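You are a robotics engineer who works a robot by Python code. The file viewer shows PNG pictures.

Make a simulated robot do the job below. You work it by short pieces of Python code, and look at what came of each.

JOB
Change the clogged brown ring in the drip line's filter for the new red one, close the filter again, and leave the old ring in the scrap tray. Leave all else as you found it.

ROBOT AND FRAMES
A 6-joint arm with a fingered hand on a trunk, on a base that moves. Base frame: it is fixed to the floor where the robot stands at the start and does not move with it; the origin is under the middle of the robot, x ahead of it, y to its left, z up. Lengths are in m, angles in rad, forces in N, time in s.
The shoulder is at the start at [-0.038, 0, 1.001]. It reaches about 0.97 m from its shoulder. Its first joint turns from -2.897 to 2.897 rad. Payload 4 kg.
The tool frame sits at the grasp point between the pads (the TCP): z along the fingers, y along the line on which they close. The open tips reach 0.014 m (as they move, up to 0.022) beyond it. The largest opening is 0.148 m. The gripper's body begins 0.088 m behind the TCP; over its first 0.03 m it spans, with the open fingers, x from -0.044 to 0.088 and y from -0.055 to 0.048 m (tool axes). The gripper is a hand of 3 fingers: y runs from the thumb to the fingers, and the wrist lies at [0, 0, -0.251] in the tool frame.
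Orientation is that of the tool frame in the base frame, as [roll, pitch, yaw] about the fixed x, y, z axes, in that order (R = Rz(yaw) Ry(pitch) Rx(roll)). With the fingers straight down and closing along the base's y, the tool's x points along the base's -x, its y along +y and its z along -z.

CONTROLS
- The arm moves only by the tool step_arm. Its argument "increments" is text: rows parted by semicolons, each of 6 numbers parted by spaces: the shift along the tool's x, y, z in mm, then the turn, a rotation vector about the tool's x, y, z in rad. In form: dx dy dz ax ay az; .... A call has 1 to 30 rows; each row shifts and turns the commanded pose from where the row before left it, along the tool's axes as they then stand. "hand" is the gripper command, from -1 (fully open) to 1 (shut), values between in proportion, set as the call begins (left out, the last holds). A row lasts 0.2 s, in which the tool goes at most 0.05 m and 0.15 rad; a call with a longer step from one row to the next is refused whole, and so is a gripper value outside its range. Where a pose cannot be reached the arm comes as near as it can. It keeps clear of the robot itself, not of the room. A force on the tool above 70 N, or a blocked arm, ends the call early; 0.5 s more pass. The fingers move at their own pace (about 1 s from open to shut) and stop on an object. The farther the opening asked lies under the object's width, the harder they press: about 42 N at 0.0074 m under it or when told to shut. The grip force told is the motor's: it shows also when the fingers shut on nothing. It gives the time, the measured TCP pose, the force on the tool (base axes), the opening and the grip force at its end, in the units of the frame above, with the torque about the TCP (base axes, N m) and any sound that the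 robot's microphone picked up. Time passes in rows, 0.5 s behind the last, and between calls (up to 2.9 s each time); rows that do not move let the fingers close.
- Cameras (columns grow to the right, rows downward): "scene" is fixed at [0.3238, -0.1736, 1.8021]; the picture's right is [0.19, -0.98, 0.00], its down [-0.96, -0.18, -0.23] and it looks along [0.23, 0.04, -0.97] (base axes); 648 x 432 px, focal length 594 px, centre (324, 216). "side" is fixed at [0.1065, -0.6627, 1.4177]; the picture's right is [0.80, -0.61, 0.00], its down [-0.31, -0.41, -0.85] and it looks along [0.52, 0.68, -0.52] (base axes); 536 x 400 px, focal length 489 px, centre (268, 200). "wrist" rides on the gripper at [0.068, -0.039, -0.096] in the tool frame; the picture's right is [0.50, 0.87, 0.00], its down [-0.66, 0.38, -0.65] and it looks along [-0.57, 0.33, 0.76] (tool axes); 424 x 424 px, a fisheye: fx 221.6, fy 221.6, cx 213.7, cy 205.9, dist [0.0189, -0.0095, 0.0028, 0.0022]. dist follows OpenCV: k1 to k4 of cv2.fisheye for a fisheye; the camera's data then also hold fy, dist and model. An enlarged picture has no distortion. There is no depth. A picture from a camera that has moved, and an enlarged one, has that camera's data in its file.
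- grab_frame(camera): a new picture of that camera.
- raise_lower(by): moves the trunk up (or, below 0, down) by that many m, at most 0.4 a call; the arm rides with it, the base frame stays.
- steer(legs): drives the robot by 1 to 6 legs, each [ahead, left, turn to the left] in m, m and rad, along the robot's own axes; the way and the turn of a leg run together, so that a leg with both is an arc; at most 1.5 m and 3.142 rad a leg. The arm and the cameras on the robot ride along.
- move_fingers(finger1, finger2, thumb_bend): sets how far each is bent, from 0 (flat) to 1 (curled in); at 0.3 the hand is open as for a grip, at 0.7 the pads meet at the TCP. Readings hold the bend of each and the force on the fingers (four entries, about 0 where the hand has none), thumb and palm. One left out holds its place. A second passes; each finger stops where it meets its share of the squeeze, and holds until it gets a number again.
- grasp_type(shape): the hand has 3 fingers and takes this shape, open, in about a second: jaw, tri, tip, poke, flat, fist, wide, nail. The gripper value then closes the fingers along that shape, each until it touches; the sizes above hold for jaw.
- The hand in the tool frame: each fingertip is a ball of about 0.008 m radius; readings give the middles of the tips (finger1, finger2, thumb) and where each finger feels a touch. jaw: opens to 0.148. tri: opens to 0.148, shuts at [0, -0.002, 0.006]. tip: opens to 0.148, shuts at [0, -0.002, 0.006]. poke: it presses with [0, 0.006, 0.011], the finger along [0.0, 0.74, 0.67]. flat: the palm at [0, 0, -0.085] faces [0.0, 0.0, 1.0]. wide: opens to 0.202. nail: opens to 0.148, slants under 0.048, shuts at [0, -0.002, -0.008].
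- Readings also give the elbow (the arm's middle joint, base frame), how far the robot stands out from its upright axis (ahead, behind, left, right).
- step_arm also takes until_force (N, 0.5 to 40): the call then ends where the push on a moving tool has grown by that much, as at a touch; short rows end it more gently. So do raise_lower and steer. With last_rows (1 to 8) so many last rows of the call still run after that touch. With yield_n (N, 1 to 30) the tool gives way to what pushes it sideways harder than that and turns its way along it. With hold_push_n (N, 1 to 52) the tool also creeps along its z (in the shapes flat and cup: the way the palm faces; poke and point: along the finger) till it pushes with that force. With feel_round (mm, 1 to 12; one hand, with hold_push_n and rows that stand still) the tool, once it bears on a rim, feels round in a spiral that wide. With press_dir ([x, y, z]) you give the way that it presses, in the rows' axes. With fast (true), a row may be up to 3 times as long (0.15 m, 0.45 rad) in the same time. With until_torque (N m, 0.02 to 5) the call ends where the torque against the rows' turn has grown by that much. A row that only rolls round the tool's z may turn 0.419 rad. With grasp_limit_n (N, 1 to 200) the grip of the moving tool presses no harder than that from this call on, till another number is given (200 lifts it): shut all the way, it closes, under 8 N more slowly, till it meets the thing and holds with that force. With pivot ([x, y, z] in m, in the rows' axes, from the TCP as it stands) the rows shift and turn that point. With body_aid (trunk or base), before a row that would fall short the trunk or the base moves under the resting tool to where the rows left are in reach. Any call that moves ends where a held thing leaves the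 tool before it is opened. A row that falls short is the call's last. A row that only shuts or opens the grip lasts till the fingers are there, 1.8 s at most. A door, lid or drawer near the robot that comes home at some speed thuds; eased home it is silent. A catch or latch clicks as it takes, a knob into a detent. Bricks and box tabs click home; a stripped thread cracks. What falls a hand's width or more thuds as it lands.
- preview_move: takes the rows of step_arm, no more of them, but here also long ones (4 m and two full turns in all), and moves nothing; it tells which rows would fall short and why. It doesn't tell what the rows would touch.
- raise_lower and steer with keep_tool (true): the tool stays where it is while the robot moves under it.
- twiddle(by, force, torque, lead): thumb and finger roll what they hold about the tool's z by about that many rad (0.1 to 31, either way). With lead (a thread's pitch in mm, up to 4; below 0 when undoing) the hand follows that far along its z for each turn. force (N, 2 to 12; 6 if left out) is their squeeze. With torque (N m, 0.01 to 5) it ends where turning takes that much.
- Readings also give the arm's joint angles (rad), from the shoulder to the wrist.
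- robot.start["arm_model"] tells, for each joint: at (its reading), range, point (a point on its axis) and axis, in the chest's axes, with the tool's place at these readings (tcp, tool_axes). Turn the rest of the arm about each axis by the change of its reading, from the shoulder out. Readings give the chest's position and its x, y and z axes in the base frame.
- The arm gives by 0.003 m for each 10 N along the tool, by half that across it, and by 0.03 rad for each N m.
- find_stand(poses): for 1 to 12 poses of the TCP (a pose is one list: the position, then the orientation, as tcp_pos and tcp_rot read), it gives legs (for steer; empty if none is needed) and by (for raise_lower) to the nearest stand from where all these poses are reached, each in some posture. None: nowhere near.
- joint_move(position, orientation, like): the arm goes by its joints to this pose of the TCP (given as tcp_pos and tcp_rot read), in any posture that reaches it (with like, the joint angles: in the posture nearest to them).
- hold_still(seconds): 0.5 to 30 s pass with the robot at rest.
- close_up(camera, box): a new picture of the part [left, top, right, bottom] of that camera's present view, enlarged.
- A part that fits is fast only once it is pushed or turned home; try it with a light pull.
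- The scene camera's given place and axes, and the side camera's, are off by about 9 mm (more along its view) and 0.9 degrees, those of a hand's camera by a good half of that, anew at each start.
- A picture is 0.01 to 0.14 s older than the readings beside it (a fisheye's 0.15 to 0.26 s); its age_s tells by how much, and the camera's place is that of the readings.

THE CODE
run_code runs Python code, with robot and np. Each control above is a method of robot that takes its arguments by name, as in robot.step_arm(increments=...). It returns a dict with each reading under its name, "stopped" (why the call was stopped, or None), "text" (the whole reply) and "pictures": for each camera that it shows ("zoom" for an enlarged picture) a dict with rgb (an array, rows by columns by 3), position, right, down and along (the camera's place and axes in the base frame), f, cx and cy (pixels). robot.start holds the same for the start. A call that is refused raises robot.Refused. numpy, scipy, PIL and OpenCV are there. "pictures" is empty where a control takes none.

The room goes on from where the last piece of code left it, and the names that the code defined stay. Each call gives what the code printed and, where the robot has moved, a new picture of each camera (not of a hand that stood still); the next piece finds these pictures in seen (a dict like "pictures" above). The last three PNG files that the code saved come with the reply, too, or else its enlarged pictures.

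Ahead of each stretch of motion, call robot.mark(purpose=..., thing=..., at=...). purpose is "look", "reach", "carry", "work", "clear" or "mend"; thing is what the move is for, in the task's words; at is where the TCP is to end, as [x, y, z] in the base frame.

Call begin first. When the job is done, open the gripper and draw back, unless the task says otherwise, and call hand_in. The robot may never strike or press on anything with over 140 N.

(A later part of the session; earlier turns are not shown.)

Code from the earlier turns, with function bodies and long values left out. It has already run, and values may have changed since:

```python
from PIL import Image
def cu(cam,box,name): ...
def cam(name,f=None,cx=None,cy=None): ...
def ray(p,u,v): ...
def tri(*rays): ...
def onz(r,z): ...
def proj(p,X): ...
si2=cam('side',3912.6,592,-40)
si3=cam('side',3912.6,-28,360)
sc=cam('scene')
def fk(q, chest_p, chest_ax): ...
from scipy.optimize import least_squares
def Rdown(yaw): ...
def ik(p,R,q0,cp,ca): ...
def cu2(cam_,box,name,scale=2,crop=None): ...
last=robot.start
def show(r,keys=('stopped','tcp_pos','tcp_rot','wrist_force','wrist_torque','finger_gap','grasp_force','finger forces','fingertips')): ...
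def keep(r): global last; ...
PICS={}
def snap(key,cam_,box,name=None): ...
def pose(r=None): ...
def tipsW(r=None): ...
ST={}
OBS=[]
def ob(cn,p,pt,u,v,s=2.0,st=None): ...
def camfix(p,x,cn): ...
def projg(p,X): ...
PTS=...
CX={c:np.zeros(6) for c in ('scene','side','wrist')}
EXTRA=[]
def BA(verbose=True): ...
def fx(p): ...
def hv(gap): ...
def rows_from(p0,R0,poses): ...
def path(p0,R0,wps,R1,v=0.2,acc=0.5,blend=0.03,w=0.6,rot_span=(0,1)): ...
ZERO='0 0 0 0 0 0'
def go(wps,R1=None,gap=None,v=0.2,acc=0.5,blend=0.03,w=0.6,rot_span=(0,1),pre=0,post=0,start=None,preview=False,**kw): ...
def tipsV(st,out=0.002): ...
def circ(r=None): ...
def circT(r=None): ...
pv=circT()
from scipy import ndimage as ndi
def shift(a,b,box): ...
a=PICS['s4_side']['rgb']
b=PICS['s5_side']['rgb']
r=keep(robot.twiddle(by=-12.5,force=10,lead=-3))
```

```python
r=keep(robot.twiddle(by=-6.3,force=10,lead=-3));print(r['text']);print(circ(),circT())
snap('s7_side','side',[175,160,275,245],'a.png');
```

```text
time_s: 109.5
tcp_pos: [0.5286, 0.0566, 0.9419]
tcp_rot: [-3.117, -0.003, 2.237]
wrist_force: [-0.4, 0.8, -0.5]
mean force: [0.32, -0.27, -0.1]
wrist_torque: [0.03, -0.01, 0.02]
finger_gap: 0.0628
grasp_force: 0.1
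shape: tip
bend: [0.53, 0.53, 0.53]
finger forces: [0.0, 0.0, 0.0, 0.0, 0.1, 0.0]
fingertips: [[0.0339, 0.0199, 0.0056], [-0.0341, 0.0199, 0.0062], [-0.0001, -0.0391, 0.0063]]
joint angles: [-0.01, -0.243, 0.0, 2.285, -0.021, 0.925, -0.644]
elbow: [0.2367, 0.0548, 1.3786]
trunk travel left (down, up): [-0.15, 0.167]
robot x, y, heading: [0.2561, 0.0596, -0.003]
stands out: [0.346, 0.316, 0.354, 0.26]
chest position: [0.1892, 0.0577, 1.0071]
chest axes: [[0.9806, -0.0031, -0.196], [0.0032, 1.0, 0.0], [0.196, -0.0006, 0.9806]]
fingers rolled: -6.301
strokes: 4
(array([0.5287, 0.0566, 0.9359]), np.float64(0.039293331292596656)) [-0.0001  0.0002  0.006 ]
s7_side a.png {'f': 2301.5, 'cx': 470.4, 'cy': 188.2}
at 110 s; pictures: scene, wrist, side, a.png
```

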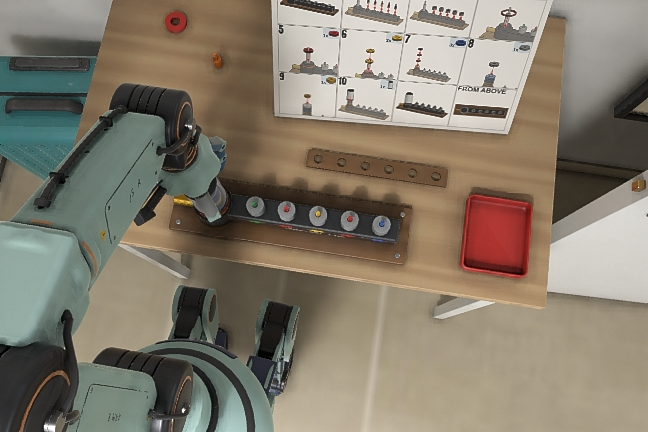

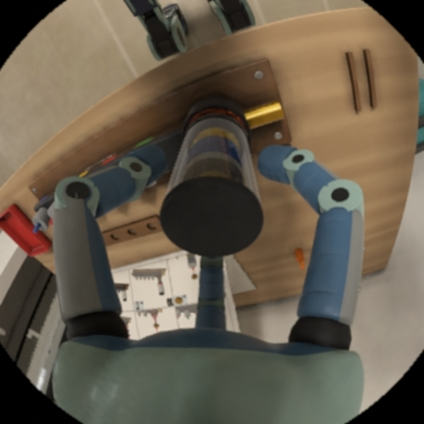

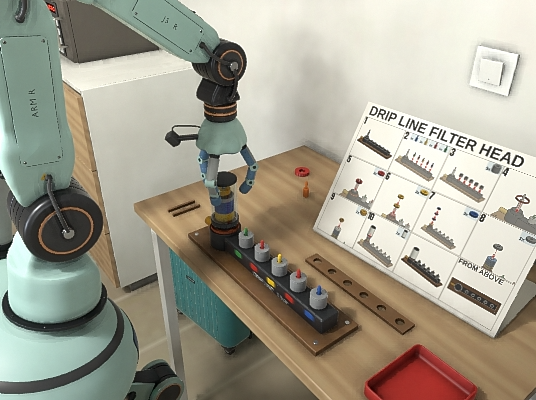

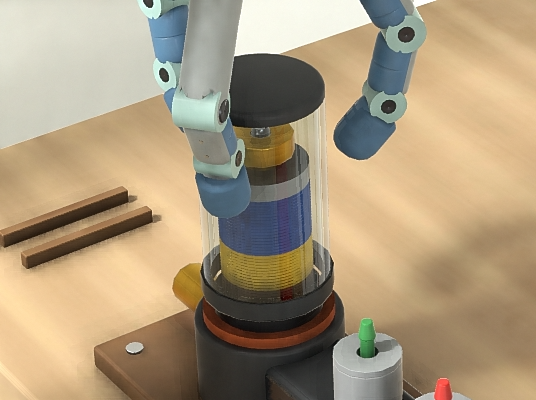

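```python
snap('s7_low','side',[205,208,250,242],'a.png');
snap('s7_w','wrist',[170,85,260,175],'b.png');
for k0,k1 in [('s4_side','s6_side'),('s4_side','s7_side')]:
    for k in (k0,k1):
        a=PICS[k]['rgb'].astype(float).mean(2)
        col=a[40:100,280:284].mean(1); g=np.abs(np.diff(col)); i=np.argmax(g); print(k,40+i+0.5+ (g[i+1]-g[i-1])/(g[i-1]+g[i]+g[i+1]))
p=fx(PICS['s7_side']);print(proj(p,[0.5295,0.057,0.9535])-proj(p,[0.5295,0.057,0.9635]))
```

```text
s7_low a.png {'f': 5753.8, 'cx': 744.5, 'cy': -94.1}
s7_w b.png {'f': 895.9, 'cx': 205.9, 'cy': 549.3}
s4_side 73.33956043956044
s6_side 60.50735895339329
s4_side 73.33956043956044
s7_side 54.61396468699839
[ 0.9665 21.0837]
at 110 s; pictures: a.png, b.png
```

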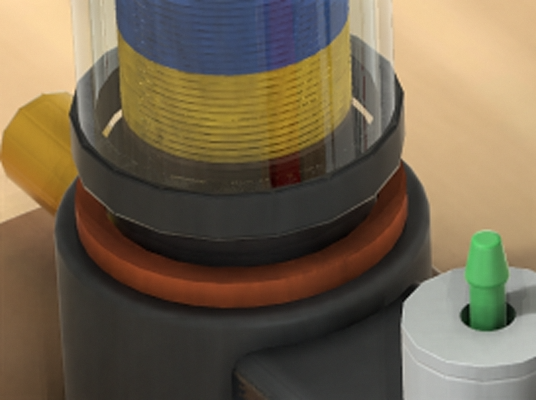

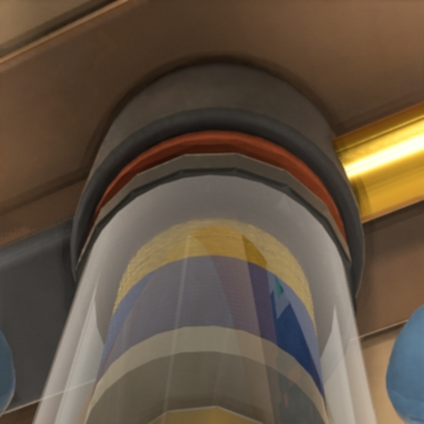

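```python
robot.mark(purpose='work',thing="the filter's bowl",at=[0.5293,0.0568,0.950])
r=go([0.5293,0.0568,0.943],R1=Rdown(2.237),v=0.05,w=0.1)
r=keep(robot.step_arm(increments='; '.join([ZERO]*3),hand=1,grasp_limit_n=14));show(r);print(circ(),circT())
BG=last
r=keep(robot.step_arm(increments='; '.join(['0 0 -0.6 0 0 -0.12']*10),until_force=7));print(r['text']);print(circ(),circT())
snap('s8_side','side',[175,160,275,245],'a.png');
```

```text
3 rows stopped: None | tcp_pos: [0.5287, 0.0562, 0.9429] | tcp_rot: [3.141, 0.002, 2.236] | wrist_force: [-0.1, 0.0, 0.3] | wrist_torque: [0.03, 0.01, -0.01] | finger_gap: 0.0628 | grasp_force: 0.0 | finger forces: [0.1, 0.0, 0.1, 0.1, 0.0, 0.1] | fingertips: [[0.0339, 0.0199, 0.0056], [-0.0341, 0.0199, 0.0062], [-0.0001, -0.0391, 0.0063]]
stopped: None | tcp_pos: [0.5285, 0.0564, 0.9424] | tcp_rot: [-3.141, 0.001, 2.238] | wrist_force: [1.4, 0.1, -0.3] | wrist_torque: [-0.02, 0.02, 0.06] | finger_gap: 0.0497 | grasp_force: 13.8 | finger forces: [12.2, 11.7, 0.0, 0.0, 11.5, 0.1] | fingertips: [[0.0277, 0.0163, 0.0068], [-0.0282, 0.0156, 0.0045], [-0.0004, -0.032, 0.005]]
(array([0.5286, 0.0564, 0.937 ]), np.float64(0.03212250274269315)) [-0.0001  0.0001  0.0054]
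time_s: 114.5
tcp_pos: [0.528, 0.0565, 0.9483]
tcp_rot: [-3.139, -0.002, -2.847]
wrist_force: [0.2, 0.6, -0.9]
wrist_torque: [-0.01, 0.03, -0.01]
finger_gap: 0.0497
grasp_force: 14.4
shape: tip
bend: [0.55, 0.59, 0.57]
finger forces: [14.4, 9.2, 0.0, 0.0, 11.3, 0.0]
fingertips: [[0.0313, 0.0172, 0.0052], [-0.0228, 0.0153, 0.0052], [-0.0004, -0.0308, 0.0047]]
touch: [[0.0272, 0.0142, 0.0064], [-0.0201, 0.013, 0.0048], [-0.0001, -0.0254, 0.0048]]
joint angles: [-0.002, -0.267, 0.0, 2.286, -0.003, 0.927, -1.866]
elbow: [0.229, 0.0577, 1.3755]
joints allow a turn about the tool's z of: [4.887, -1.047]
trunk travel left (down, up): [-0.15, 0.167]
robot x, y, heading: [0.2561, 0.0596, -0.003]
stands out: [0.326, 0.316, 0.354, 0.26]
chest position: [0.1892, 0.0576, 1.0071]
chest axes: [[0.9806, -0.0031, -0.196], [0.0032, 1.0, 0.0], [0.196, -0.0006, 0.9806]]
(array([0.5233, 0.0553, 0.9433]), np.float64(0.03145941293459)) [0.0048 0.0002 0.005 ]
s8_side a.png {'f': 2301.5, 'cx': 470.4, 'cy': 188.2}
at 115 s; pictures: scene, wrist, side, a.png
```

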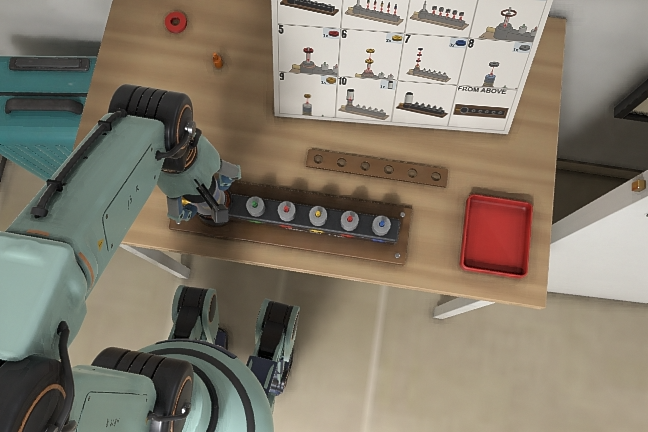

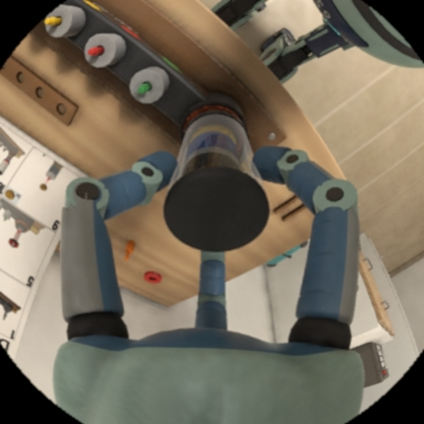

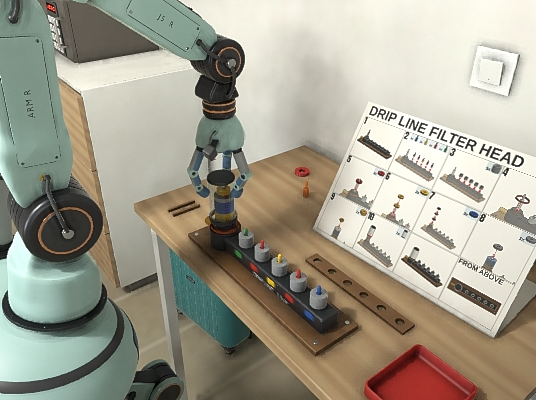

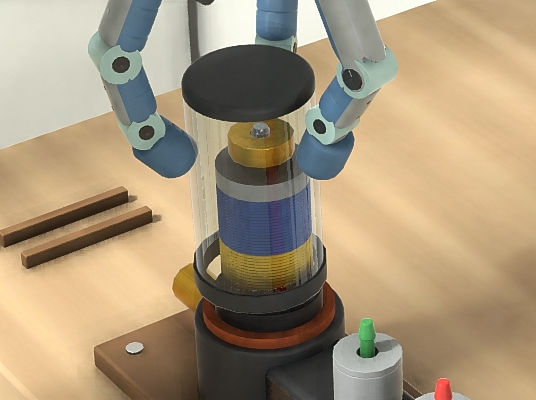

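```python
r=keep(robot.hold_still(seconds=0.5));print(r['text']);print(circ(),circT())
snap('s9_side','side',[190,165,260,245],'a.png');
snap('s9_w','wrist',[140,85,300,260],'b.png');
```

```text
time_s: 115.0
tcp_pos: [0.528, 0.0565, 0.9484]
tcp_rot: [-3.139, -0.002, -2.849]
wrist_force: [0.5, 0.4, -0.2]
mean force: [-0.66, 0.04, -0.32]
wrist_torque: [0.0, -0.01, 0.01]
finger_gap: 0.0497
grasp_force: 13.9
shape: tip
bend: [0.55, 0.59, 0.57]
finger forces: [14.4, 9.3, 0.0, 0.0, 11.1, 0.1]
fingertips: [[0.0313, 0.0172, 0.0052], [-0.0228, 0.0153, 0.0052], [-0.0004, -0.0308, 0.0047]]
touch: [[0.0268, 0.0143, 0.0064], [-0.0204, 0.0122, 0.0047], [0.0003, -0.026, 0.0044]]
joint angles: [-0.002, -0.267, 0.0, 2.286, -0.003, 0.927, -1.864]
elbow: [0.229, 0.0577, 1.3755]
trunk travel left (down, up): [-0.15, 0.167]
robot x, y, heading: [0.2561, 0.0596, -0.003]
stands out: [0.326, 0.316, 0.354, 0.26]
chest position: [0.1892, 0.0577, 1.0071]
chest axes: [[0.9806, -0.0031, -0.1961], [0.0032, 1.0, 0.0], [0.196, -0.0006, 0.9806]]
(array([0.5233, 0.0553, 0.9434]), np.float64(0.03145941293459092)) [0.0048 0.0002 0.005 ]
s9_side a.png {'f': 2445.4, 'cx': 483.0, 'cy': 175.0}
s9_w b.png {'f': 470.6, 'cx': 194.6, 'cy': 300.6}
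at 115 s; pictures: scene, wrist, side, a.png, b.png
```

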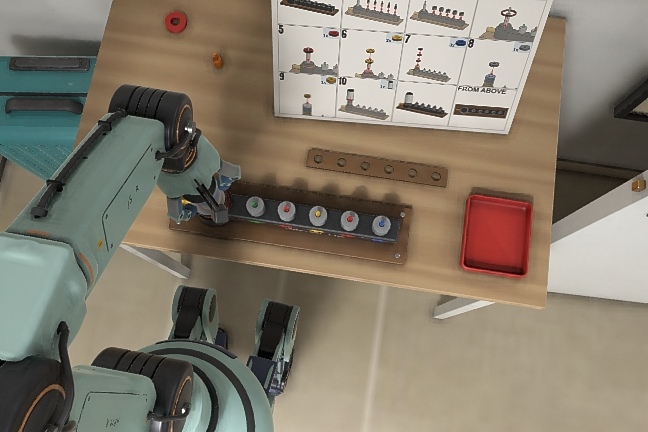

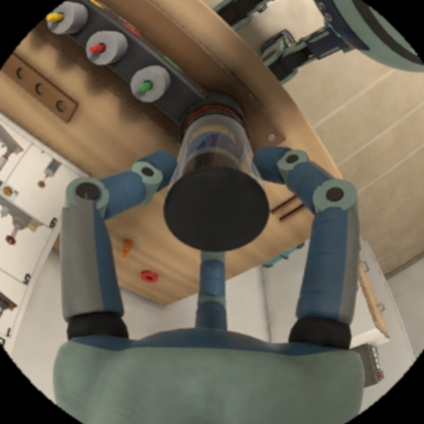

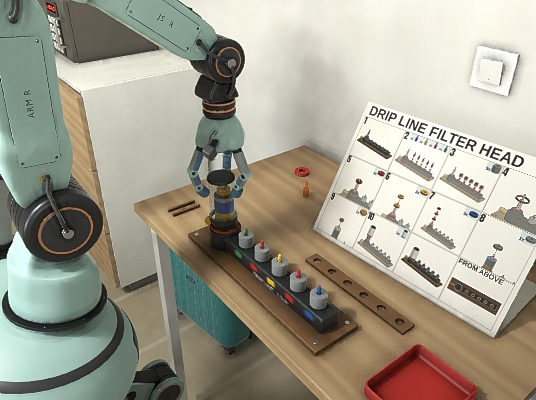

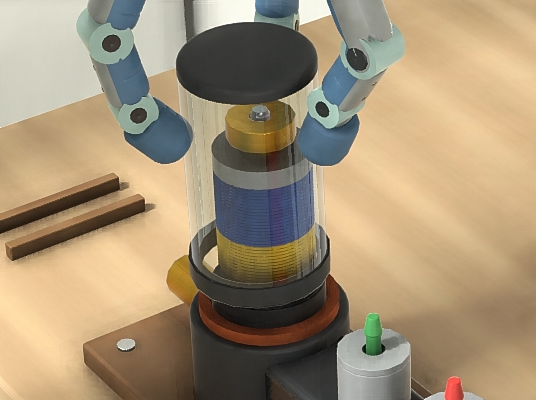

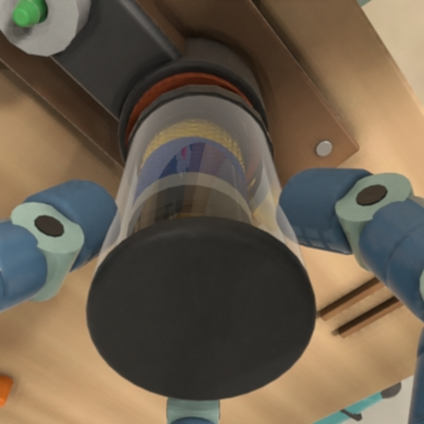

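```python
AX=np.array([0.5291,0.0568])
EXTRA.append(lambda P:(P['bowl'][:2]-AX)/0.0005)
BA()
from PIL import ImageDraw
def overlay(p,circles,name,scale=2,pts=()):
    q=fx(p);im=Image.fromarray(p['rgb']).resize((p['rgb'].shape[1]*scale,p['rgb'].shape[0]*scale),Image.BICUBIC);d=ImageDraw.Draw(im)
    for c in circles:
        x,y,z,rr=c[:4]
        for a in np.linspace(0,2*np.pi,90):
            u,v=(projg(q,[x+rr*np.cos(a),y+rr*np.sin(a),z])+0.0)*scale
            d.ellipse([u-0.8,v-0.8,u+0.8,v+0.8],fill=c[4] if len(c)>4 else (0,255,255))
    for X in pts:
        u,v=projg(q,X)*scale; d.line([u-5,v,u+5,v],fill=(255,0,255));d.line([u,v-5,u,v+5],fill=(255,0,255))
    im.save(name)
def zfront(p,v,rr,ax=None):
    # height of a circle (radius rr on the axis) whose nearest rim shows at row v
    ax=AX if ax is None else ax
    q=fx(p);dd=q['position'][:2]-ax;dd/=np.linalg.norm(dd)
    f=lambda z:proj(q,[*(ax+dd*rr),z])[1]-v
    from scipy.optimize import brentq
    return brentq(f,0.6,1.2)
p=PICS['s9_side']
for n,v,rr in [('nut top',134,0.014),('nut head bottom',152,0.014),('plate top',172,0.02),('blue top',190,0.02),('yellow top',246,0.02),('gasket top',335,0.027),('gasket bottom',345,0.027),('collar bottom',306,0.028),('collar top',289,0.028)]: print(n,round(zfront(p,v,rr),4))
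print('yellow top',zfront(si2,74,0.02),'brown top',zfront(si2,134,0.02),'brown bottom',zfront(si2,165,0.02),'gasket top',zfront(si2,217,0.027),'stud',zfront(p,109,0))
print('table', zfront(si3,176,0.02,PTS['red'][:2]),'red top',zfront(si3,152,0.02,PTS['red'][:2]))
for n,(u,v) in dict(tray=(497,236),sheetL=(274,117),stripL=(306,160),plateFL=(178,174),tabNL=(52,235),tabFL=(105,0)).items(): print(n,onz(ray(fx(sc),u,v),0.797))
```

```text
scene [-0.0016  0.002  -0.0092 -0.0075 -0.0007  0.0129]
side [-0.0044 -0.0069 -0.0057 -0.006  -0.007  -0.0139]
wrist [ 0.0027  0.0002 -0.0061 -0.0001 -0.0059 -0.0129]
bowl [0.5292 0.0571 0.954 ] [0.4055 0.454  0.9074]
scrNL [0.492  0.1165 0.8118] [0.5141 0.4632 1.2902]
green [ 0.5304 -0.0186  0.8872] [1.0849 1.3233 1.7447]
red [0.8672 0.2114 0.8061] [1.91   1.3085 1.6387]
orange [0.7989 0.1149 0.8402] [1.9799 1.7424 2.285 ]
rAn [0.491  0.2247 0.8048] [0.5197 0.4516 1.2968]
rAf [0.5615 0.2263 0.8048] [0.7068 0.586  1.3128]
rBn [0.4907 0.2486 0.8048] [0.6003 0.6244 1.3143]
rBf [0.5615 0.2509 0.8048] [0.7219 0.6164 1.3194]
scrFL [0.5638 0.1179 0.8118] [0.7855 0.6245 1.3209]
big wrist [0.4829 0.354  1.0428] (344, 134) [-5.439   0.1989]
big side [0.5582 0.017  0.984 ] (388, 233) [-3.2353 -6.257 ]
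nut top 0.9407
nut head bottom 0.9325
plate top 0.927
blue top 0.9188
yellow top 0.8925
gasket top 0.8543
gasket bottom 0.8493
collar bottom 0.8691
collar top 0.8773
yellow top 0.8924254753801333 brown top 0.8744476077121464 brown bottom 0.8650213572975192 gasket top 0.8539535529006915 stud 0.943811316817094
table 0.7981489071845468 red top 0.8072035257188473
tray [ 0.5658 -0.4307  0.797 ]
sheetL [ 0.7155 -0.0065  0.797 ]
stripL [ 0.6447 -0.0788  0.797 ]
plateFL [0.5795 0.1413 0.797 ]
tabNL [0.4333 0.3324 0.797 ]
tabFL [0.8944 0.3586 0.797 ]
at 115 s; pictures: none, as the robot has not moved
```

```python
BOWLSPOT=np.array([0.648,-0.018])
robot.mark(purpose='carry',thing="the filter's bowl",at=[0.648,-0.018,0.877])
r=go([[0.5325,0.0575,0.958],[0.5325,0.0575,1.062],[*BOWLSPOT,1.03],[*BOWLSPOT,0.886]],v=0.13,acc=0.3,blend=[0.005,0.028,0.05],rot_span=(0.24,0.92),w=0.72)
print(circ(),circT())
snap('s10_side','side',[255,195,345,275],'a.png');
```

```text
21 rows stopped: None | tcp_pos: [0.6504, -0.0187, 0.8872] | tcp_rot: [-3.141, -0.005, 1.602] | wrist_force: [0.5, -0.2, -1.1] | wrist_torque: [0.0, 0.02, -0.02] | finger_gap: 0.0492 | grasp_force: 14.0 | finger forces: [14.8, 7.7, 0.0, 0.0, 10.7, 0.0] | fingertips: [[0.0302, 0.0174, 0.0061], [-0.0255, 0.0158, 0.006], [-0.0004, -0.0308, 0.0047]]
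(array([ 0.6513, -0.0158,  0.8816]), np.float64(0.03194307618327367)) [0.0028 0.001  0.0056]
s10_side a.png {'f': 2445.4, 'cx': 108.0, 'cy': 25.0}
at 120 s; pictures: scene, wrist, side, a.png
```

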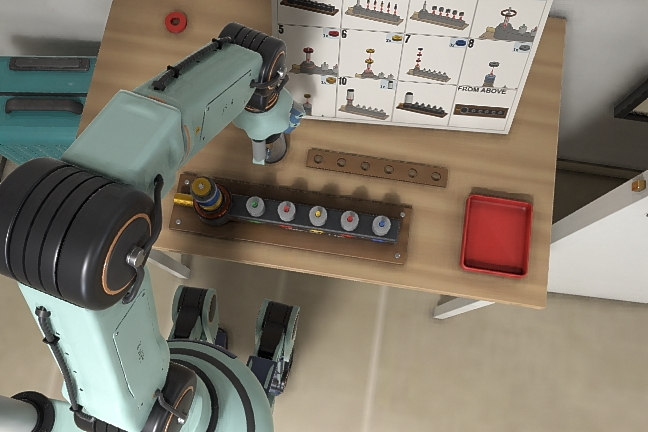

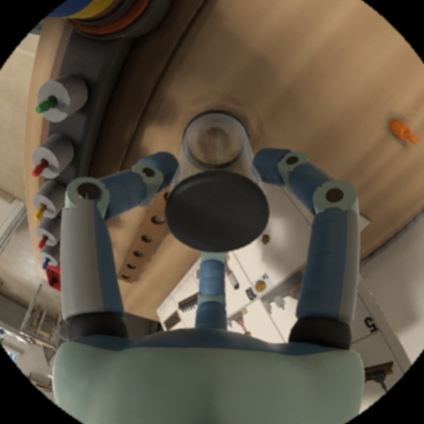

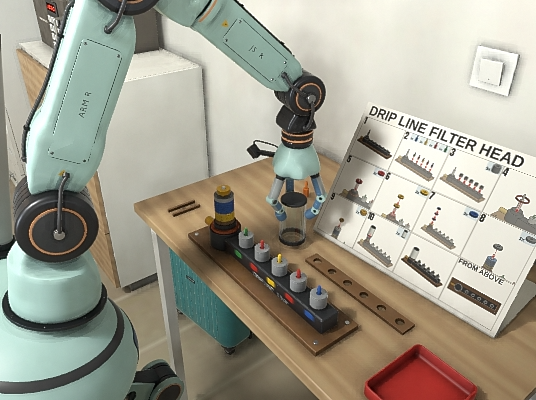

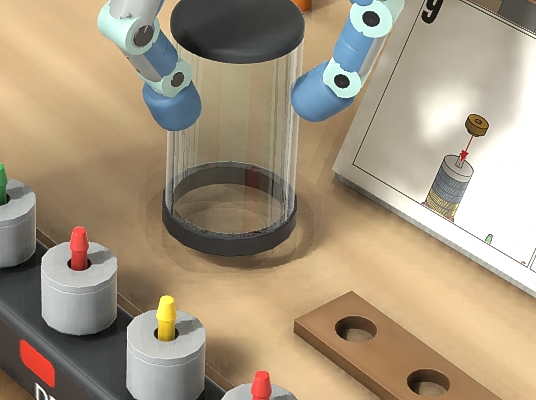

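```python
def down(dist,step=2.0,force=4,**kw):
    n=int(np.ceil(dist*1000/step))
    p0,R0=pose(); d=R0.T@np.array([0,0,-step])
    r=keep(robot.step_arm(increments='; '.join([f'{d[0]:.3f} {d[1]:.3f} {d[2]:.3f} 0 0 0']*n),until_force=force,**kw));show(r);return r
r=down(0.018,3,4)
print(circ(),circT())
snap('s11_side','side',[255,195,345,275],'a.png');
```

```text
stopped: stopped in row 5: the force on the tool changed by as much as was asked; the commanded pose now lies on the row's line, as far along as the tool got | tcp_pos: [0.6509, -0.0183, 0.8774] | tcp_rot: [-3.141, -0.005, 1.602] | wrist_force: [-0.8, -0.1, 1.4] | wrist_torque: [0.02, 0.01, -0.02] | finger_gap: 0.0491 | grasp_force: 14.7 | finger forces: [15.8, 8.0, 0.1, 0.1, 11.2, 0.0] | fingertips: [[0.0302, 0.0174, 0.0061], [-0.0255, 0.0158, 0.006], [-0.0004, -0.0308, 0.0047]]
(array([ 0.6518, -0.0154,  0.8718]), np.float64(0.0319430761832715)) [0.0028 0.001  0.0056]
s11_side a.png {'f': 2445.4, 'cx': 108.0, 'cy': 25.0}
at 121 s; pictures: scene, wrist, side, a.png
```

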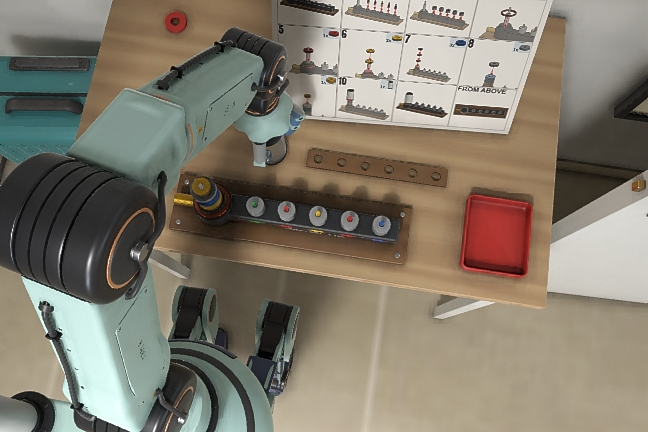

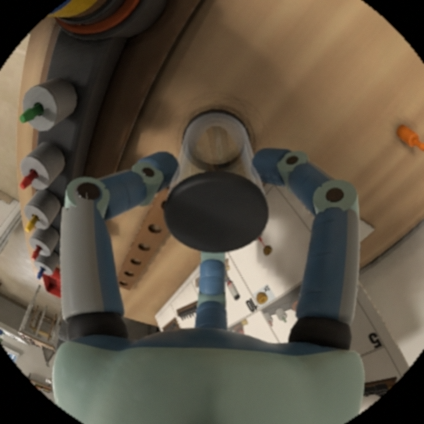

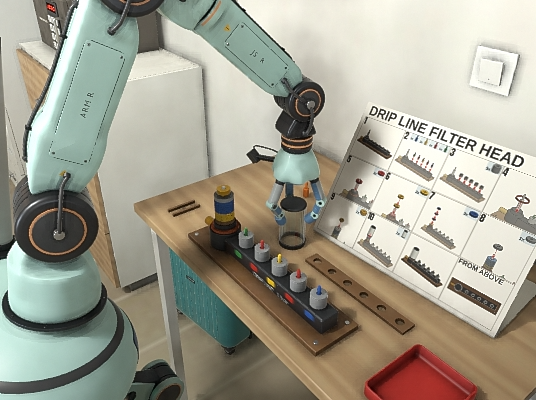

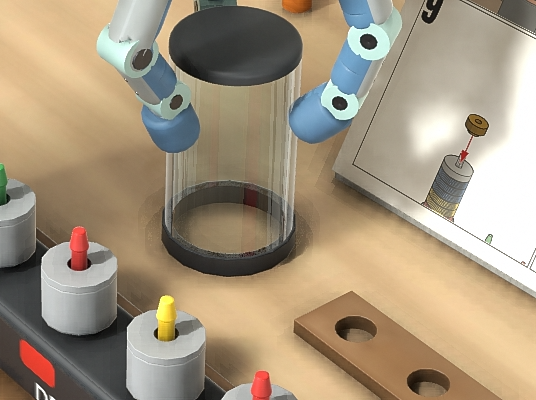

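```python
BOWL_DOWN=last
robot.mark(purpose='clear',thing="the filter's bowl",at=[0.6509,-0.0183,0.93])
r=keep(robot.step_arm(increments=ZERO,hand=hv(0.076)));show(r)
robot.mark(purpose='reach',thing="the filter's brass nut",at=[*AX,0.975])
p0,_=pose()
r=go([[p0[0],p0[1]+0.002,0.985],[AX[0],AX[1],0.985],[*AX,0.972]],v=0.18,blend=[0.06,0.02])
ST['s12']=last
snap('s12_side','side',[180,150,270,225],'a.png');
snap('s12_w','wrist',[160,90,260,200],'b.png');
snap('s12_bowl','side',[255,180,345,260],'c.png');
overlay(PICS['s12_w'],[(*AX,0.9405,0.014),(*AX,0.927,0.02),(*AX,0.944,0.003)],'b.png')
```

```text
stopped: None | tcp_pos: [0.651, -0.0184, 0.8772] | tcp_rot: [-3.141, -0.005, 1.602] | wrist_force: [0.8, -0.7, 0.4] | wrist_torque: [0.01, -0.02, 0.01] | finger_gap: 0.077 | grasp_force: 0.2 | finger forces: [0.0, 0.0, 0.0, 0.1, 0.0, 0.0] | fingertips: [[0.0413, 0.0225, 0.0061], [-0.0392, 0.0233, 0.0066], [-0.0001, -0.0463, 0.0047]]
9 rows stopped: None | tcp_pos: [0.5296, 0.0581, 0.9691] | tcp_rot: [-3.141, 0.006, 1.604] | wrist_force: [0.2, 0.2, 0.8] | wrist_torque: [0.0, -0.02, -0.01] | finger_gap: 0.0767 | grasp_force: 0.1 | finger forces: [0.0, 0.0, 0.0, 0.0, 0.0, 0.1] | fingertips: [[0.0407, 0.0224, 0.0059], [-0.0404, 0.0236, 0.0054], [-0.0001, -0.0463, 0.0047]]
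s12_side a.png {'f': 2608.4, 'cx': 497.3, 'cy': 266.7}
s12_w b.png {'f': 757.4, 'cx': 226.4, 'cy': 443.8}
s12_bowl c.png {'f': 2445.4, 'cx': 108.0, 'cy': 100.0}
at 125 s; pictures: scene, wrist, side, a.png, c.png, b.png
```

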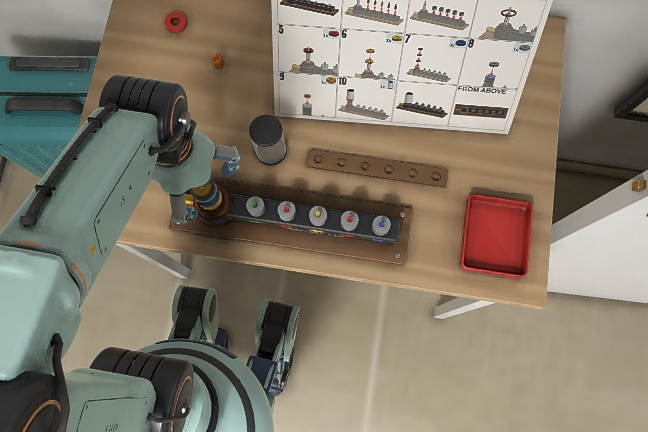

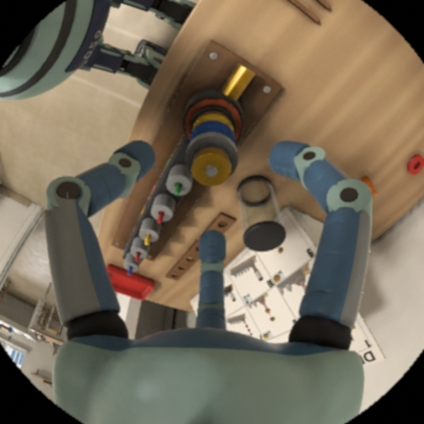

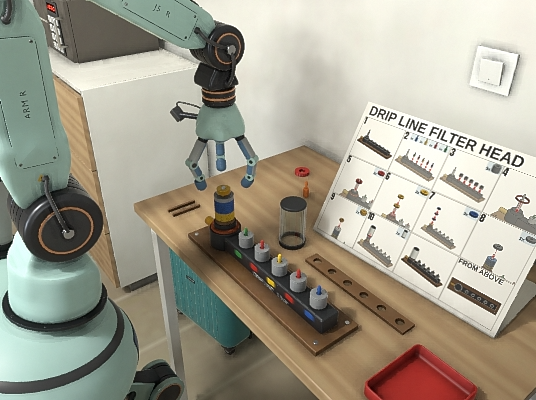

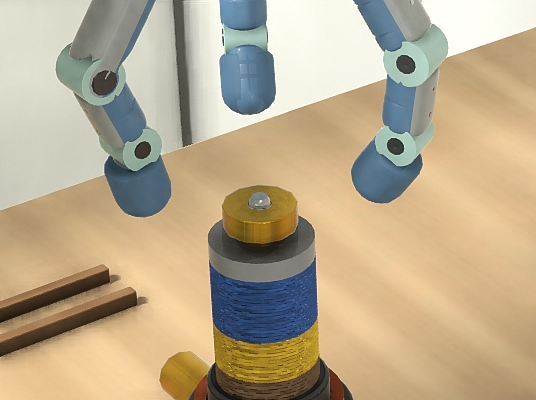

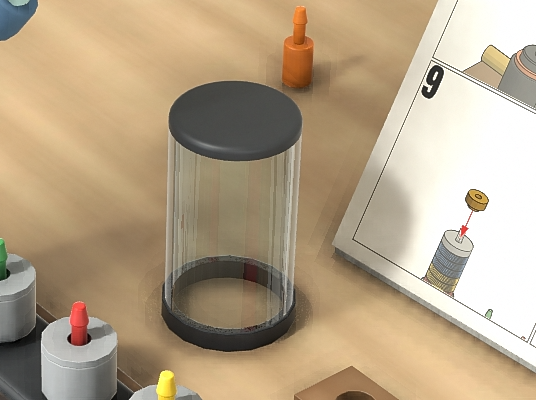

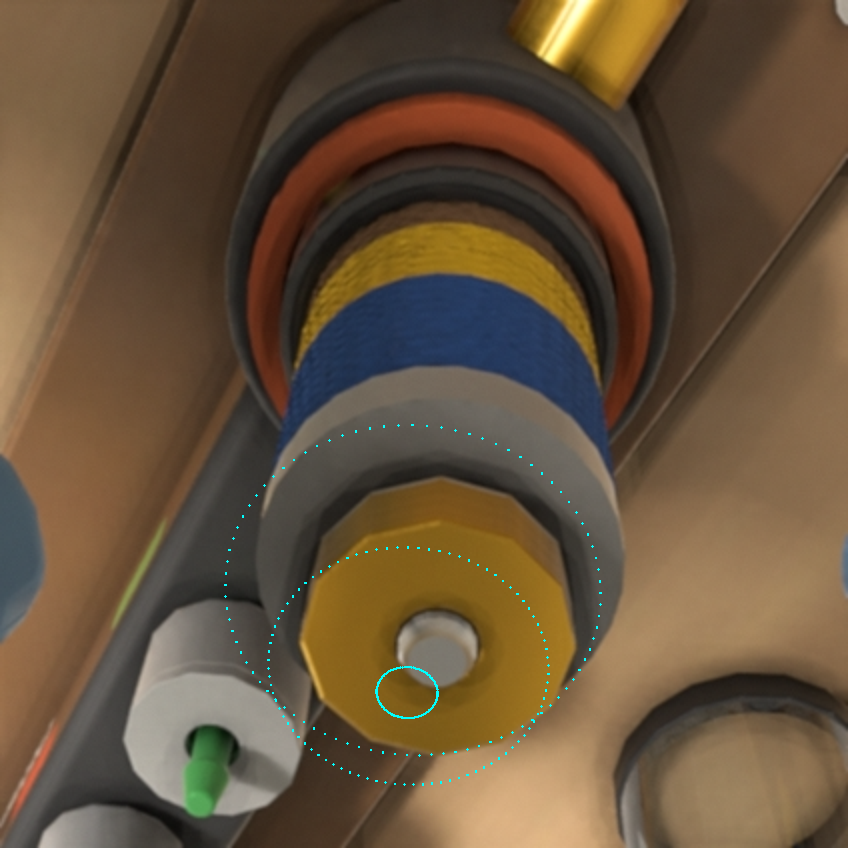

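```python
def montage(tag,cam_,items,name,half=12,size=300,base=None):
    base=base or robot.grab_frame(camera=cam_)['pictures'][cam_]
    H,W=base['rgb'].shape[:2];tiles=[];out={}
    for k in items:
        X=PTS[k] if isinstance(k,str) else k[1]; kn=k if isinstance(k,str) else k[0]
        u,v=projg(fx(base),X)
        if not(0<=u<W and 0<=v<H): continue
        l=int(np.clip(u-half,0,W-2*half));t=int(np.clip(v-half,0,H-2*half))
        p=robot.close_up(camera=cam_,box=[l,t,l+2*half,t+2*half])['pictures']['zoom'];PICS[tag+kn]=p
        uu,vv=proj(fx(p),X);im=Image.fromarray(p['rgb'])
        x0=int(round(uu))-size//2;y0=int(round(vv))-size//2
        tl=im.crop((x0,y0,x0+size,y0+size));d=ImageDraw.Draw(tl);c=size//2
        d.line([c-6,c,c+6,c],fill=(255,0,255));d.line([c,c-6,c,c+6],fill=(255,0,255));d.text((3,3),kn,fill=(0,0,255))
        tiles.append(tl);out[kn]=(x0,y0,p['f'])
    n=len(tiles);cols=min(n,4);rows=(n+cols-1)//cols
    M=Image.new('RGB',(cols*size,rows*size))
    for i,(tl,kn) in enumerate(zip(tiles,out)):
        M.paste(tl,((i%cols)*size,(i//cols)*size)); out[kn]=(out[kn][0]-(i%cols)*size,out[kn][1]-(i//cols)*size,out[kn][2])
    M.save(name);MONT[tag]=(cam_,out);print({k:round(v[2]) for k,v in out.items()})
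MONT={}
def click(tag,s=2.5,**uv):
    cn,o=MONT[tag]
    for k,(u,v) in uv.items(): ob(cn,PICS[tag+k],k,u+o[k][0],v+o[k][1],s,st=tag if cn=='wrist' else None)
PTS['stud']=np.array([*AX,0.944]);PTS['bowl2']=np.array([0.652,-0.015,0.898])
montage('m12','wrist',['scrNL','scrFL','stud','green','red','rAn','rAf','rBf','bowl2'],'a.png',half=20)
montage('m12s','side',['scrNL','stud','green','bowl2'],'b.png',half=25,size=400)
montage('m12c','scene',['scrNL','green','bowl2','red'],'c.png',half=30,size=400)
```

```text
{'scrNL': 1442, 'scrFL': 1582, 'stud': 1582, 'green': 1582, 'red': 932, 'rAf': 748, 'rBf': 691, 'bowl2': 1582}
{'scrNL': 3913, 'stud': 3913, 'green': 3913, 'bowl2': 3913}
{'scrNL': 4273, 'green': 4273, 'bowl2': 4273, 'red': 4273}
at 125 s; pictures: a.png, b.png, c.png
```

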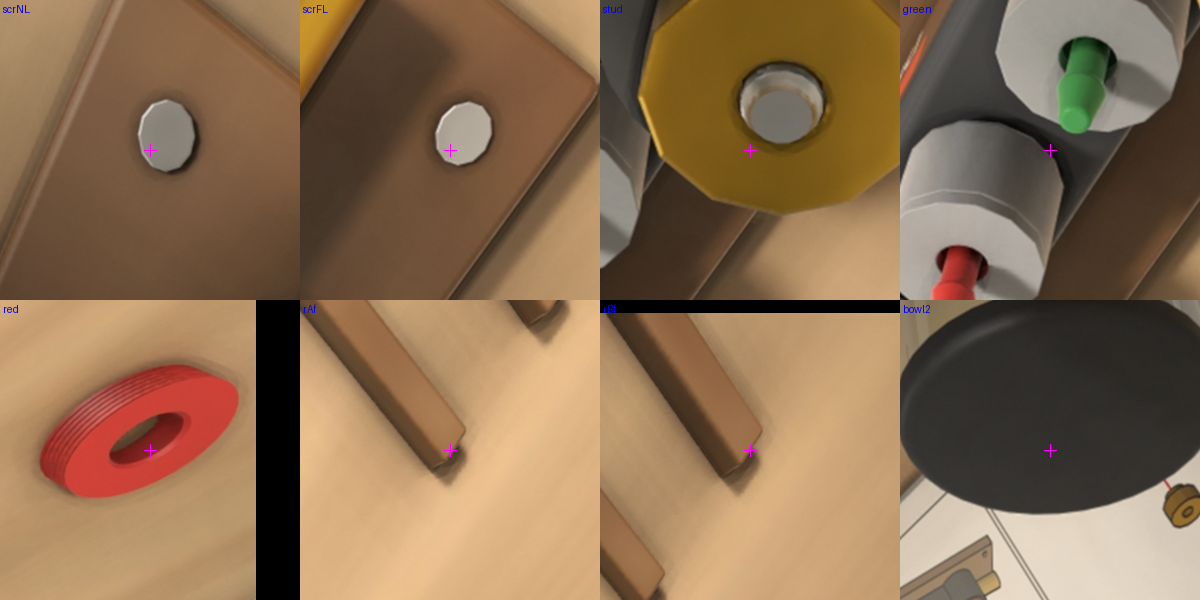

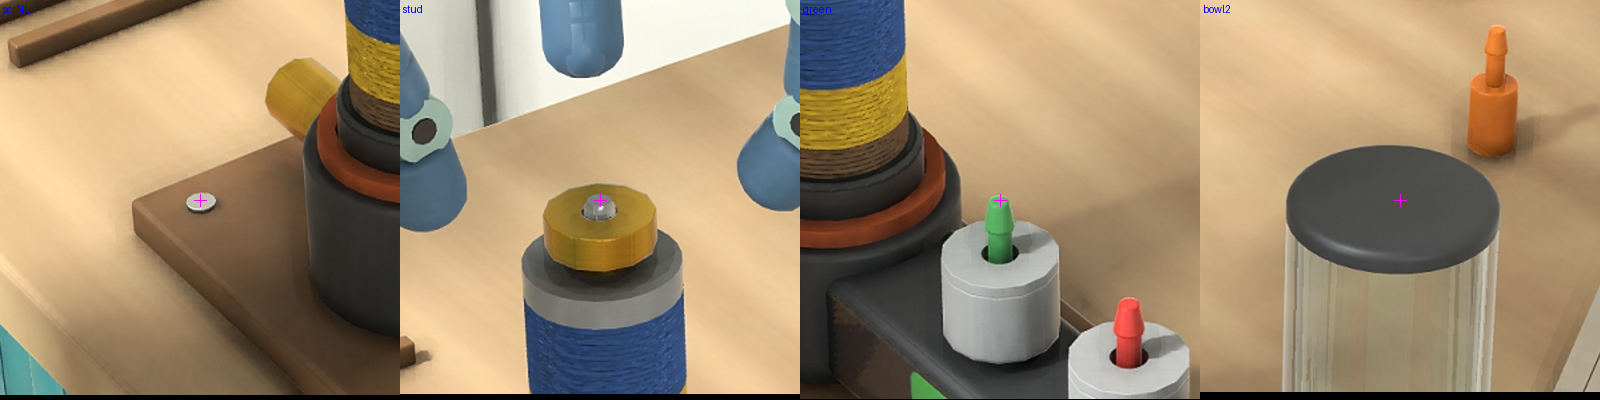

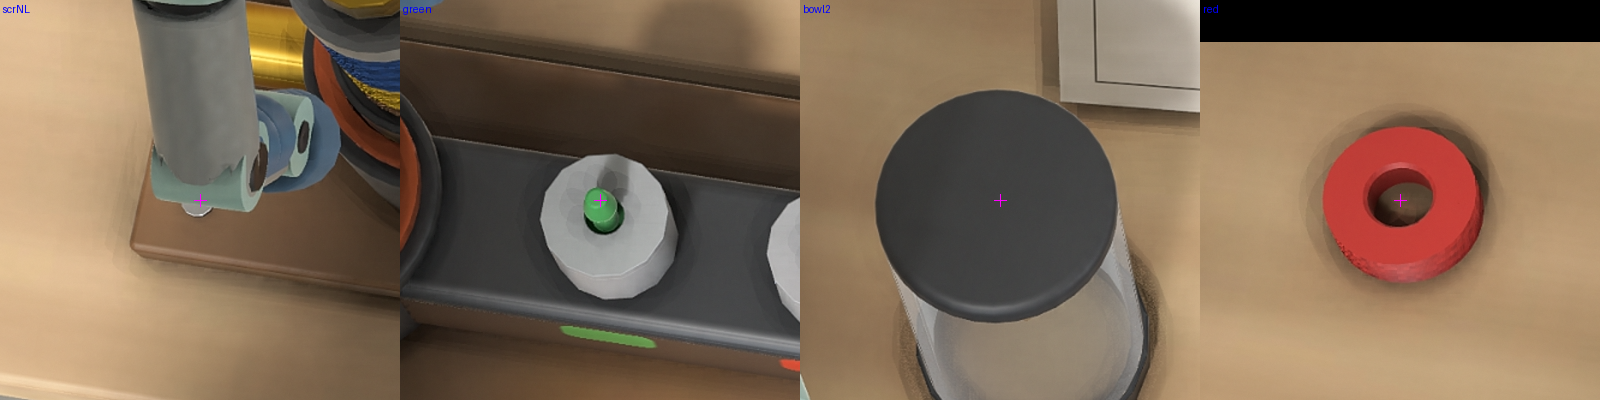

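```python
r=keep(robot.hold_still(seconds=0.5));show(r)
ST['s12']=last
montage('m12','wrist',['scrNL','scrFL','stud','green','red','rAf','rBf','orange'],'a.png',half=20)
snap('s12_side','side',[180,150,270,225],'b.png');
snap('s12_tips','wrist',[110,110,320,280],'c.png');
```

```text
stopped: None | tcp_pos: [0.5298, 0.0579, 0.9693] | tcp_rot: [-3.141, 0.006, 1.604] | wrist_force: [-0.6, -0.3, -0.4] | wrist_torque: [0.01, -0.03, 0.02] | finger_gap: 0.0767 | grasp_force: 0.0 | finger forces: [0.0, 0.0, 0.1, 0.0, 0.0, 0.1] | fingertips: [[0.0407, 0.0224, 0.0059], [-0.0404, 0.0236, 0.0054], [-0.0001, -0.0463, 0.0047]]
{'scrNL': 1442, 'scrFL': 1582, 'stud': 1582, 'green': 1582, 'red': 932, 'rAf': 741, 'rBf': 691, 'orange': 1297}
s12_side b.png {'f': 2608.4, 'cx': 497.3, 'cy': 266.7}
s12_tips c.png {'f': 387.5, 'cx': 208.7, 'cy': 236.0}
at 125 s; pictures: scene, wrist, side, a.png, b.png, c.png
```

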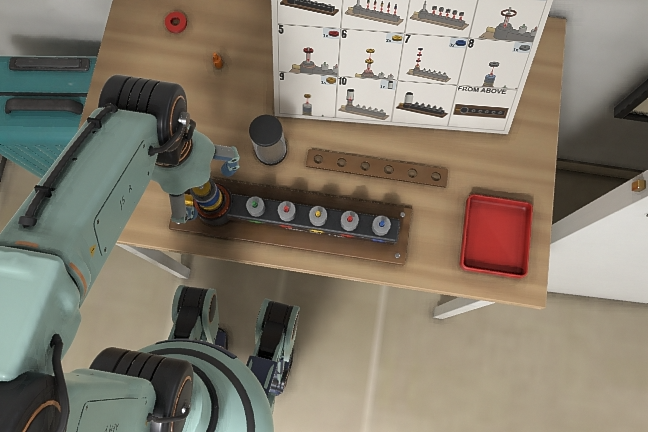

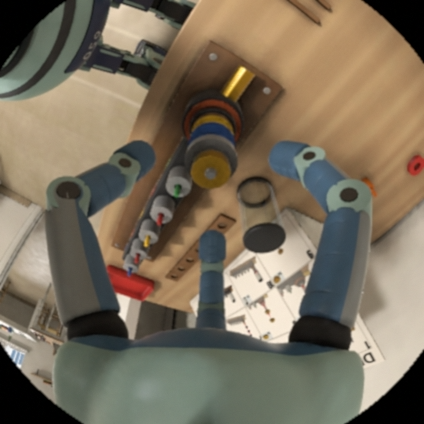

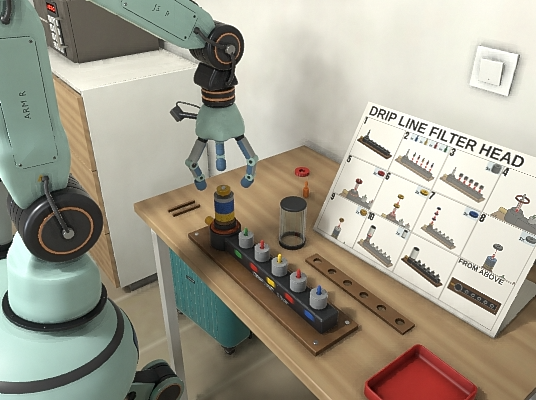

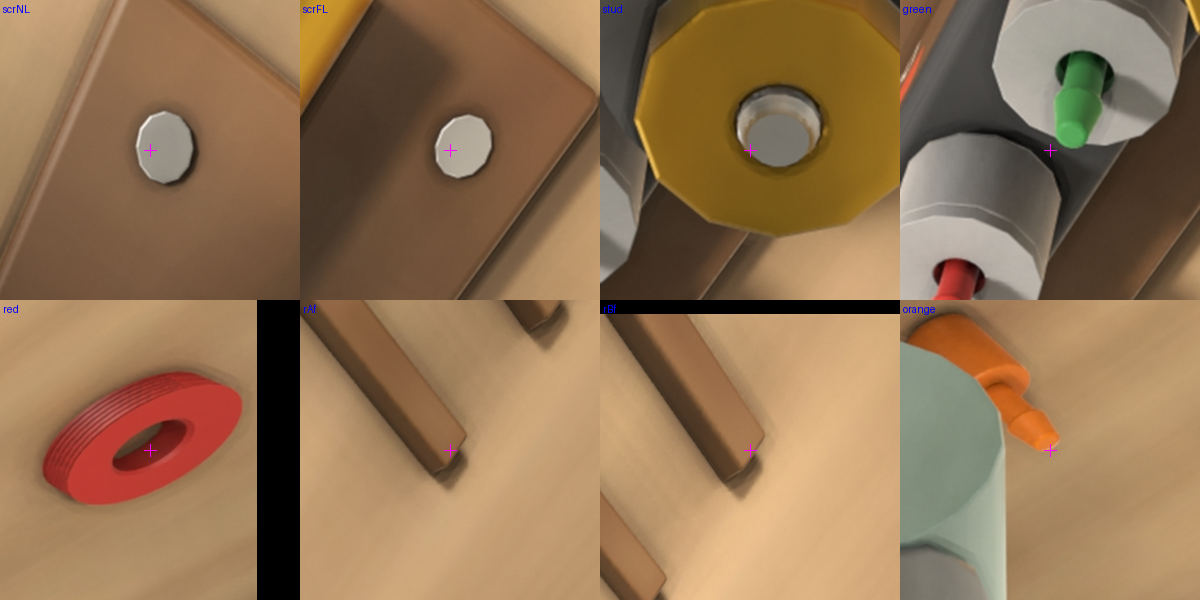

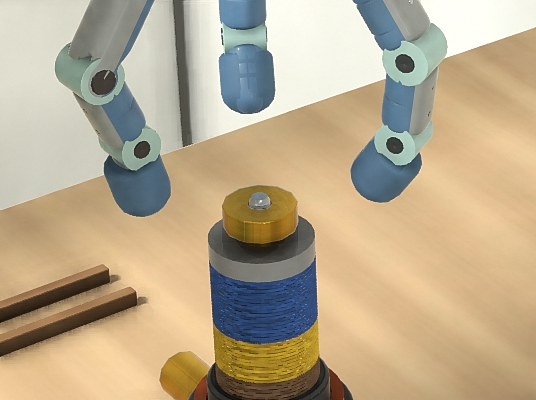

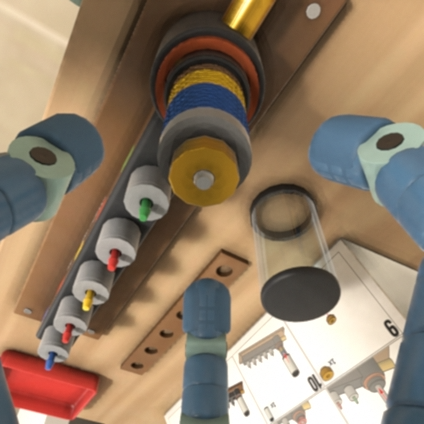

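```python
click('m12',scrNL=(165,147),scrFL=(464,146),stud=(777,140),green=(1072,135),red=(154,446),rAf=(457,447),rBf=(755,447),orange=(1047,443))
click('m12s',s=2,scrNL=(201,201),stud=(599,199),green=(999,200),bowl2=(1393,203))
click('m12c',s=2,green=(600,198),bowl2=(996,203),red=(1400,194))
TV=tipsV(ST['s12'])
for t,uv in zip(TV,[(247,89),(384,177),(139,190)]): ob('side',PICS['s12_side'],t,*uv,3)
for t,uv in zip(TV,[(339,151),(207,298),(76,146)]): ob('wrist',PICS['s12_tips'],t,*uv,3)
EXTRA.append(lambda P:(P['stud'][:2]-P['bowl'][:2])/0.0003)
EXTRA.append(lambda P:[(P['bowl2'][2]-(P['red'][2]-0.009)-0.100)/0.001])
NU={}
SETTLED={'m12'}
def BA(verbose=True):
    names=list(PTS); cs=list(CX)
    grp={}
    for o in OBS:
        if o[0]=='wrist' and isinstance(o[3],str):
            key=o[2] or tuple(np.round(o[1]['position'],3)); grp.setdefault(key,len(grp))
    n0=18+3*len(names)
    x0=np.r_[np.concatenate([CX[c] for c in cs]),np.concatenate([PTS[n] for n in names]),np.concatenate([NU.get(g,np.zeros(6)) for g in grp])]
    def unpack(x): return {c:x[6*i:6*i+6] for i,c in enumerate(cs)},{n:x[18+3*i:21+3*i] for i,n in enumerate(names)},{g:x[n0+6*i:n0+6*i+6] for g,i in grp.items()}
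    def f(x):
        C,P,G=unpack(x);r=[]
        for cn,p,st,pt,u,v,s in OBS:
            X=P[pt] if isinstance(pt,str) else pt
            c=C[cn]
            if cn=='wrist' and isinstance(pt,str): c=c+G[st or tuple(np.round(p['position'],3))]
            r+=list((projg(camfix(p,c,cn),X)-[u,v])/s)
        for c in cs:
            k=0.55 if c=='wrist' else 1
            r+=list(C[c][:3]/(np.array([0.005,0.005,0.009])*k))+list(C[c][3:]/(0.011*k))
        for g,vv in G.items():
            k=1 if g in SETTLED else 2.2
            r+=list(vv[:3]/(0.001*k))+list(vv[3:]/(0.003*k))
        for e in EXTRA: r+=list(np.atleast_1d(e(P)))
        return np.array(r)
    s=least_squares(f,x0,loss='soft_l1',f_scale=2,x_scale=0.01,max_nfev=25)
    C,P,G=unpack(s.x);CX.update(C);PTS.update(P);NU.update(G)
    sd=np.sqrt(np.diag(np.linalg.inv(s.jac.T@s.jac)))
    if verbose:
        for c in cs: print(c,CX[c])
        for g in G: print(g,G[g])
        for i,n in enumerate(names): print(n,PTS[n],sd[18+3*i:21+3*i]*1000)
        r=s.fun
        for i,o in enumerate(OBS):
            if np.hypot(*r[2*i:2*i+2])>2: print('big',o[0],o[3],o[4:6],r[2*i:2*i+2]*o[6])
BA()
p=fx(PICS['s12_side'])
for t in TV: print(proj(p,t))
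print([round(zfront(PICS['s12_side'],v,rr),4) for v,rr in [(224,0.014),(243,0.014),(263,0.02),(282,0.02),(343,0.02),(383,0.02)]])
```

```text
scene [-0.0028  0.0032 -0.007  -0.0053 -0.0002  0.0109]
side [-0.0035 -0.0072 -0.0041 -0.0052 -0.0079 -0.0163]
wrist [ 0.0002  0.0007 -0.0069 -0.0035 -0.0008 -0.0125]
(np.float64(0.488), np.float64(0.275), np.float64(1.146)) [ 0.0012 -0.0005 -0.0026 -0.0005  0.0003 -0.002 ]
(np.float64(0.23), np.float64(0.217), np.float64(1.146)) [ 0.0002  0.0005 -0.0001 -0.003   0.0008 -0.0018]
(np.float64(0.49), np.float64(0.127), np.float64(1.087)) [ 0.0018  0.      0.0009  0.0025 -0.     -0.0012]
m12 [-0.0003  0.0004 -0.0005 -0.0013 -0.0006 -0.0001]
bowl [0.5293 0.057  0.955 ] [0.386  0.4243 0.8113]
scrNL [0.4925 0.1159 0.813 ] [0.6272 0.6879 1.0833]
green [ 0.5313 -0.0177  0.8874] [0.5853 0.6597 0.8749]
red [0.8677 0.2122 0.8077] [1.7178 1.3458 1.3454]
orange [0.7976 0.1144 0.842 ] [1.5675 1.0725 1.5399]
rAn [0.4909 0.2238 0.8062] [0.8053 1.0033 1.2683]
rAf [0.5614 0.2258 0.8062] [0.8946 0.964  1.286 ]
rBn [0.4905 0.2477 0.8062] [0.8766 1.1142 1.289 ]
rBf [0.5612 0.2502 0.8062] [0.9336 1.0617 1.2911]
scrFL [0.5643 0.1176 0.813 ] [0.7712 0.701  1.123 ]
stud [0.5293 0.057  0.9451] [0.4242 0.4703 0.7537]
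bowl2 [ 0.6511 -0.0135  0.8982] [0.9521 0.8693 1.2152]
big wrist [0.5538 0.2315 1.0431] (82, 132) [ 7.4593 -0.381 ]
big wrist [0.6248 0.3537 1.0425] (211, 267) [ 2.2688 -2.683 ]
big wrist [0.5558 0.0166 0.9641] (207, 298) [-2.947   5.5298]
big wrist [0.4815 0.0562 0.9646] (76, 146) [-9.8279  5.1014]
[246.4371  89.5057]
[380.3316 173.7642]
[143.7013 187.5209]
[0.9412, 0.9332, 0.9283, 0.9201, 0.8934, 0.8755]
at 125 s; pictures: none, as the robot has not moved
```

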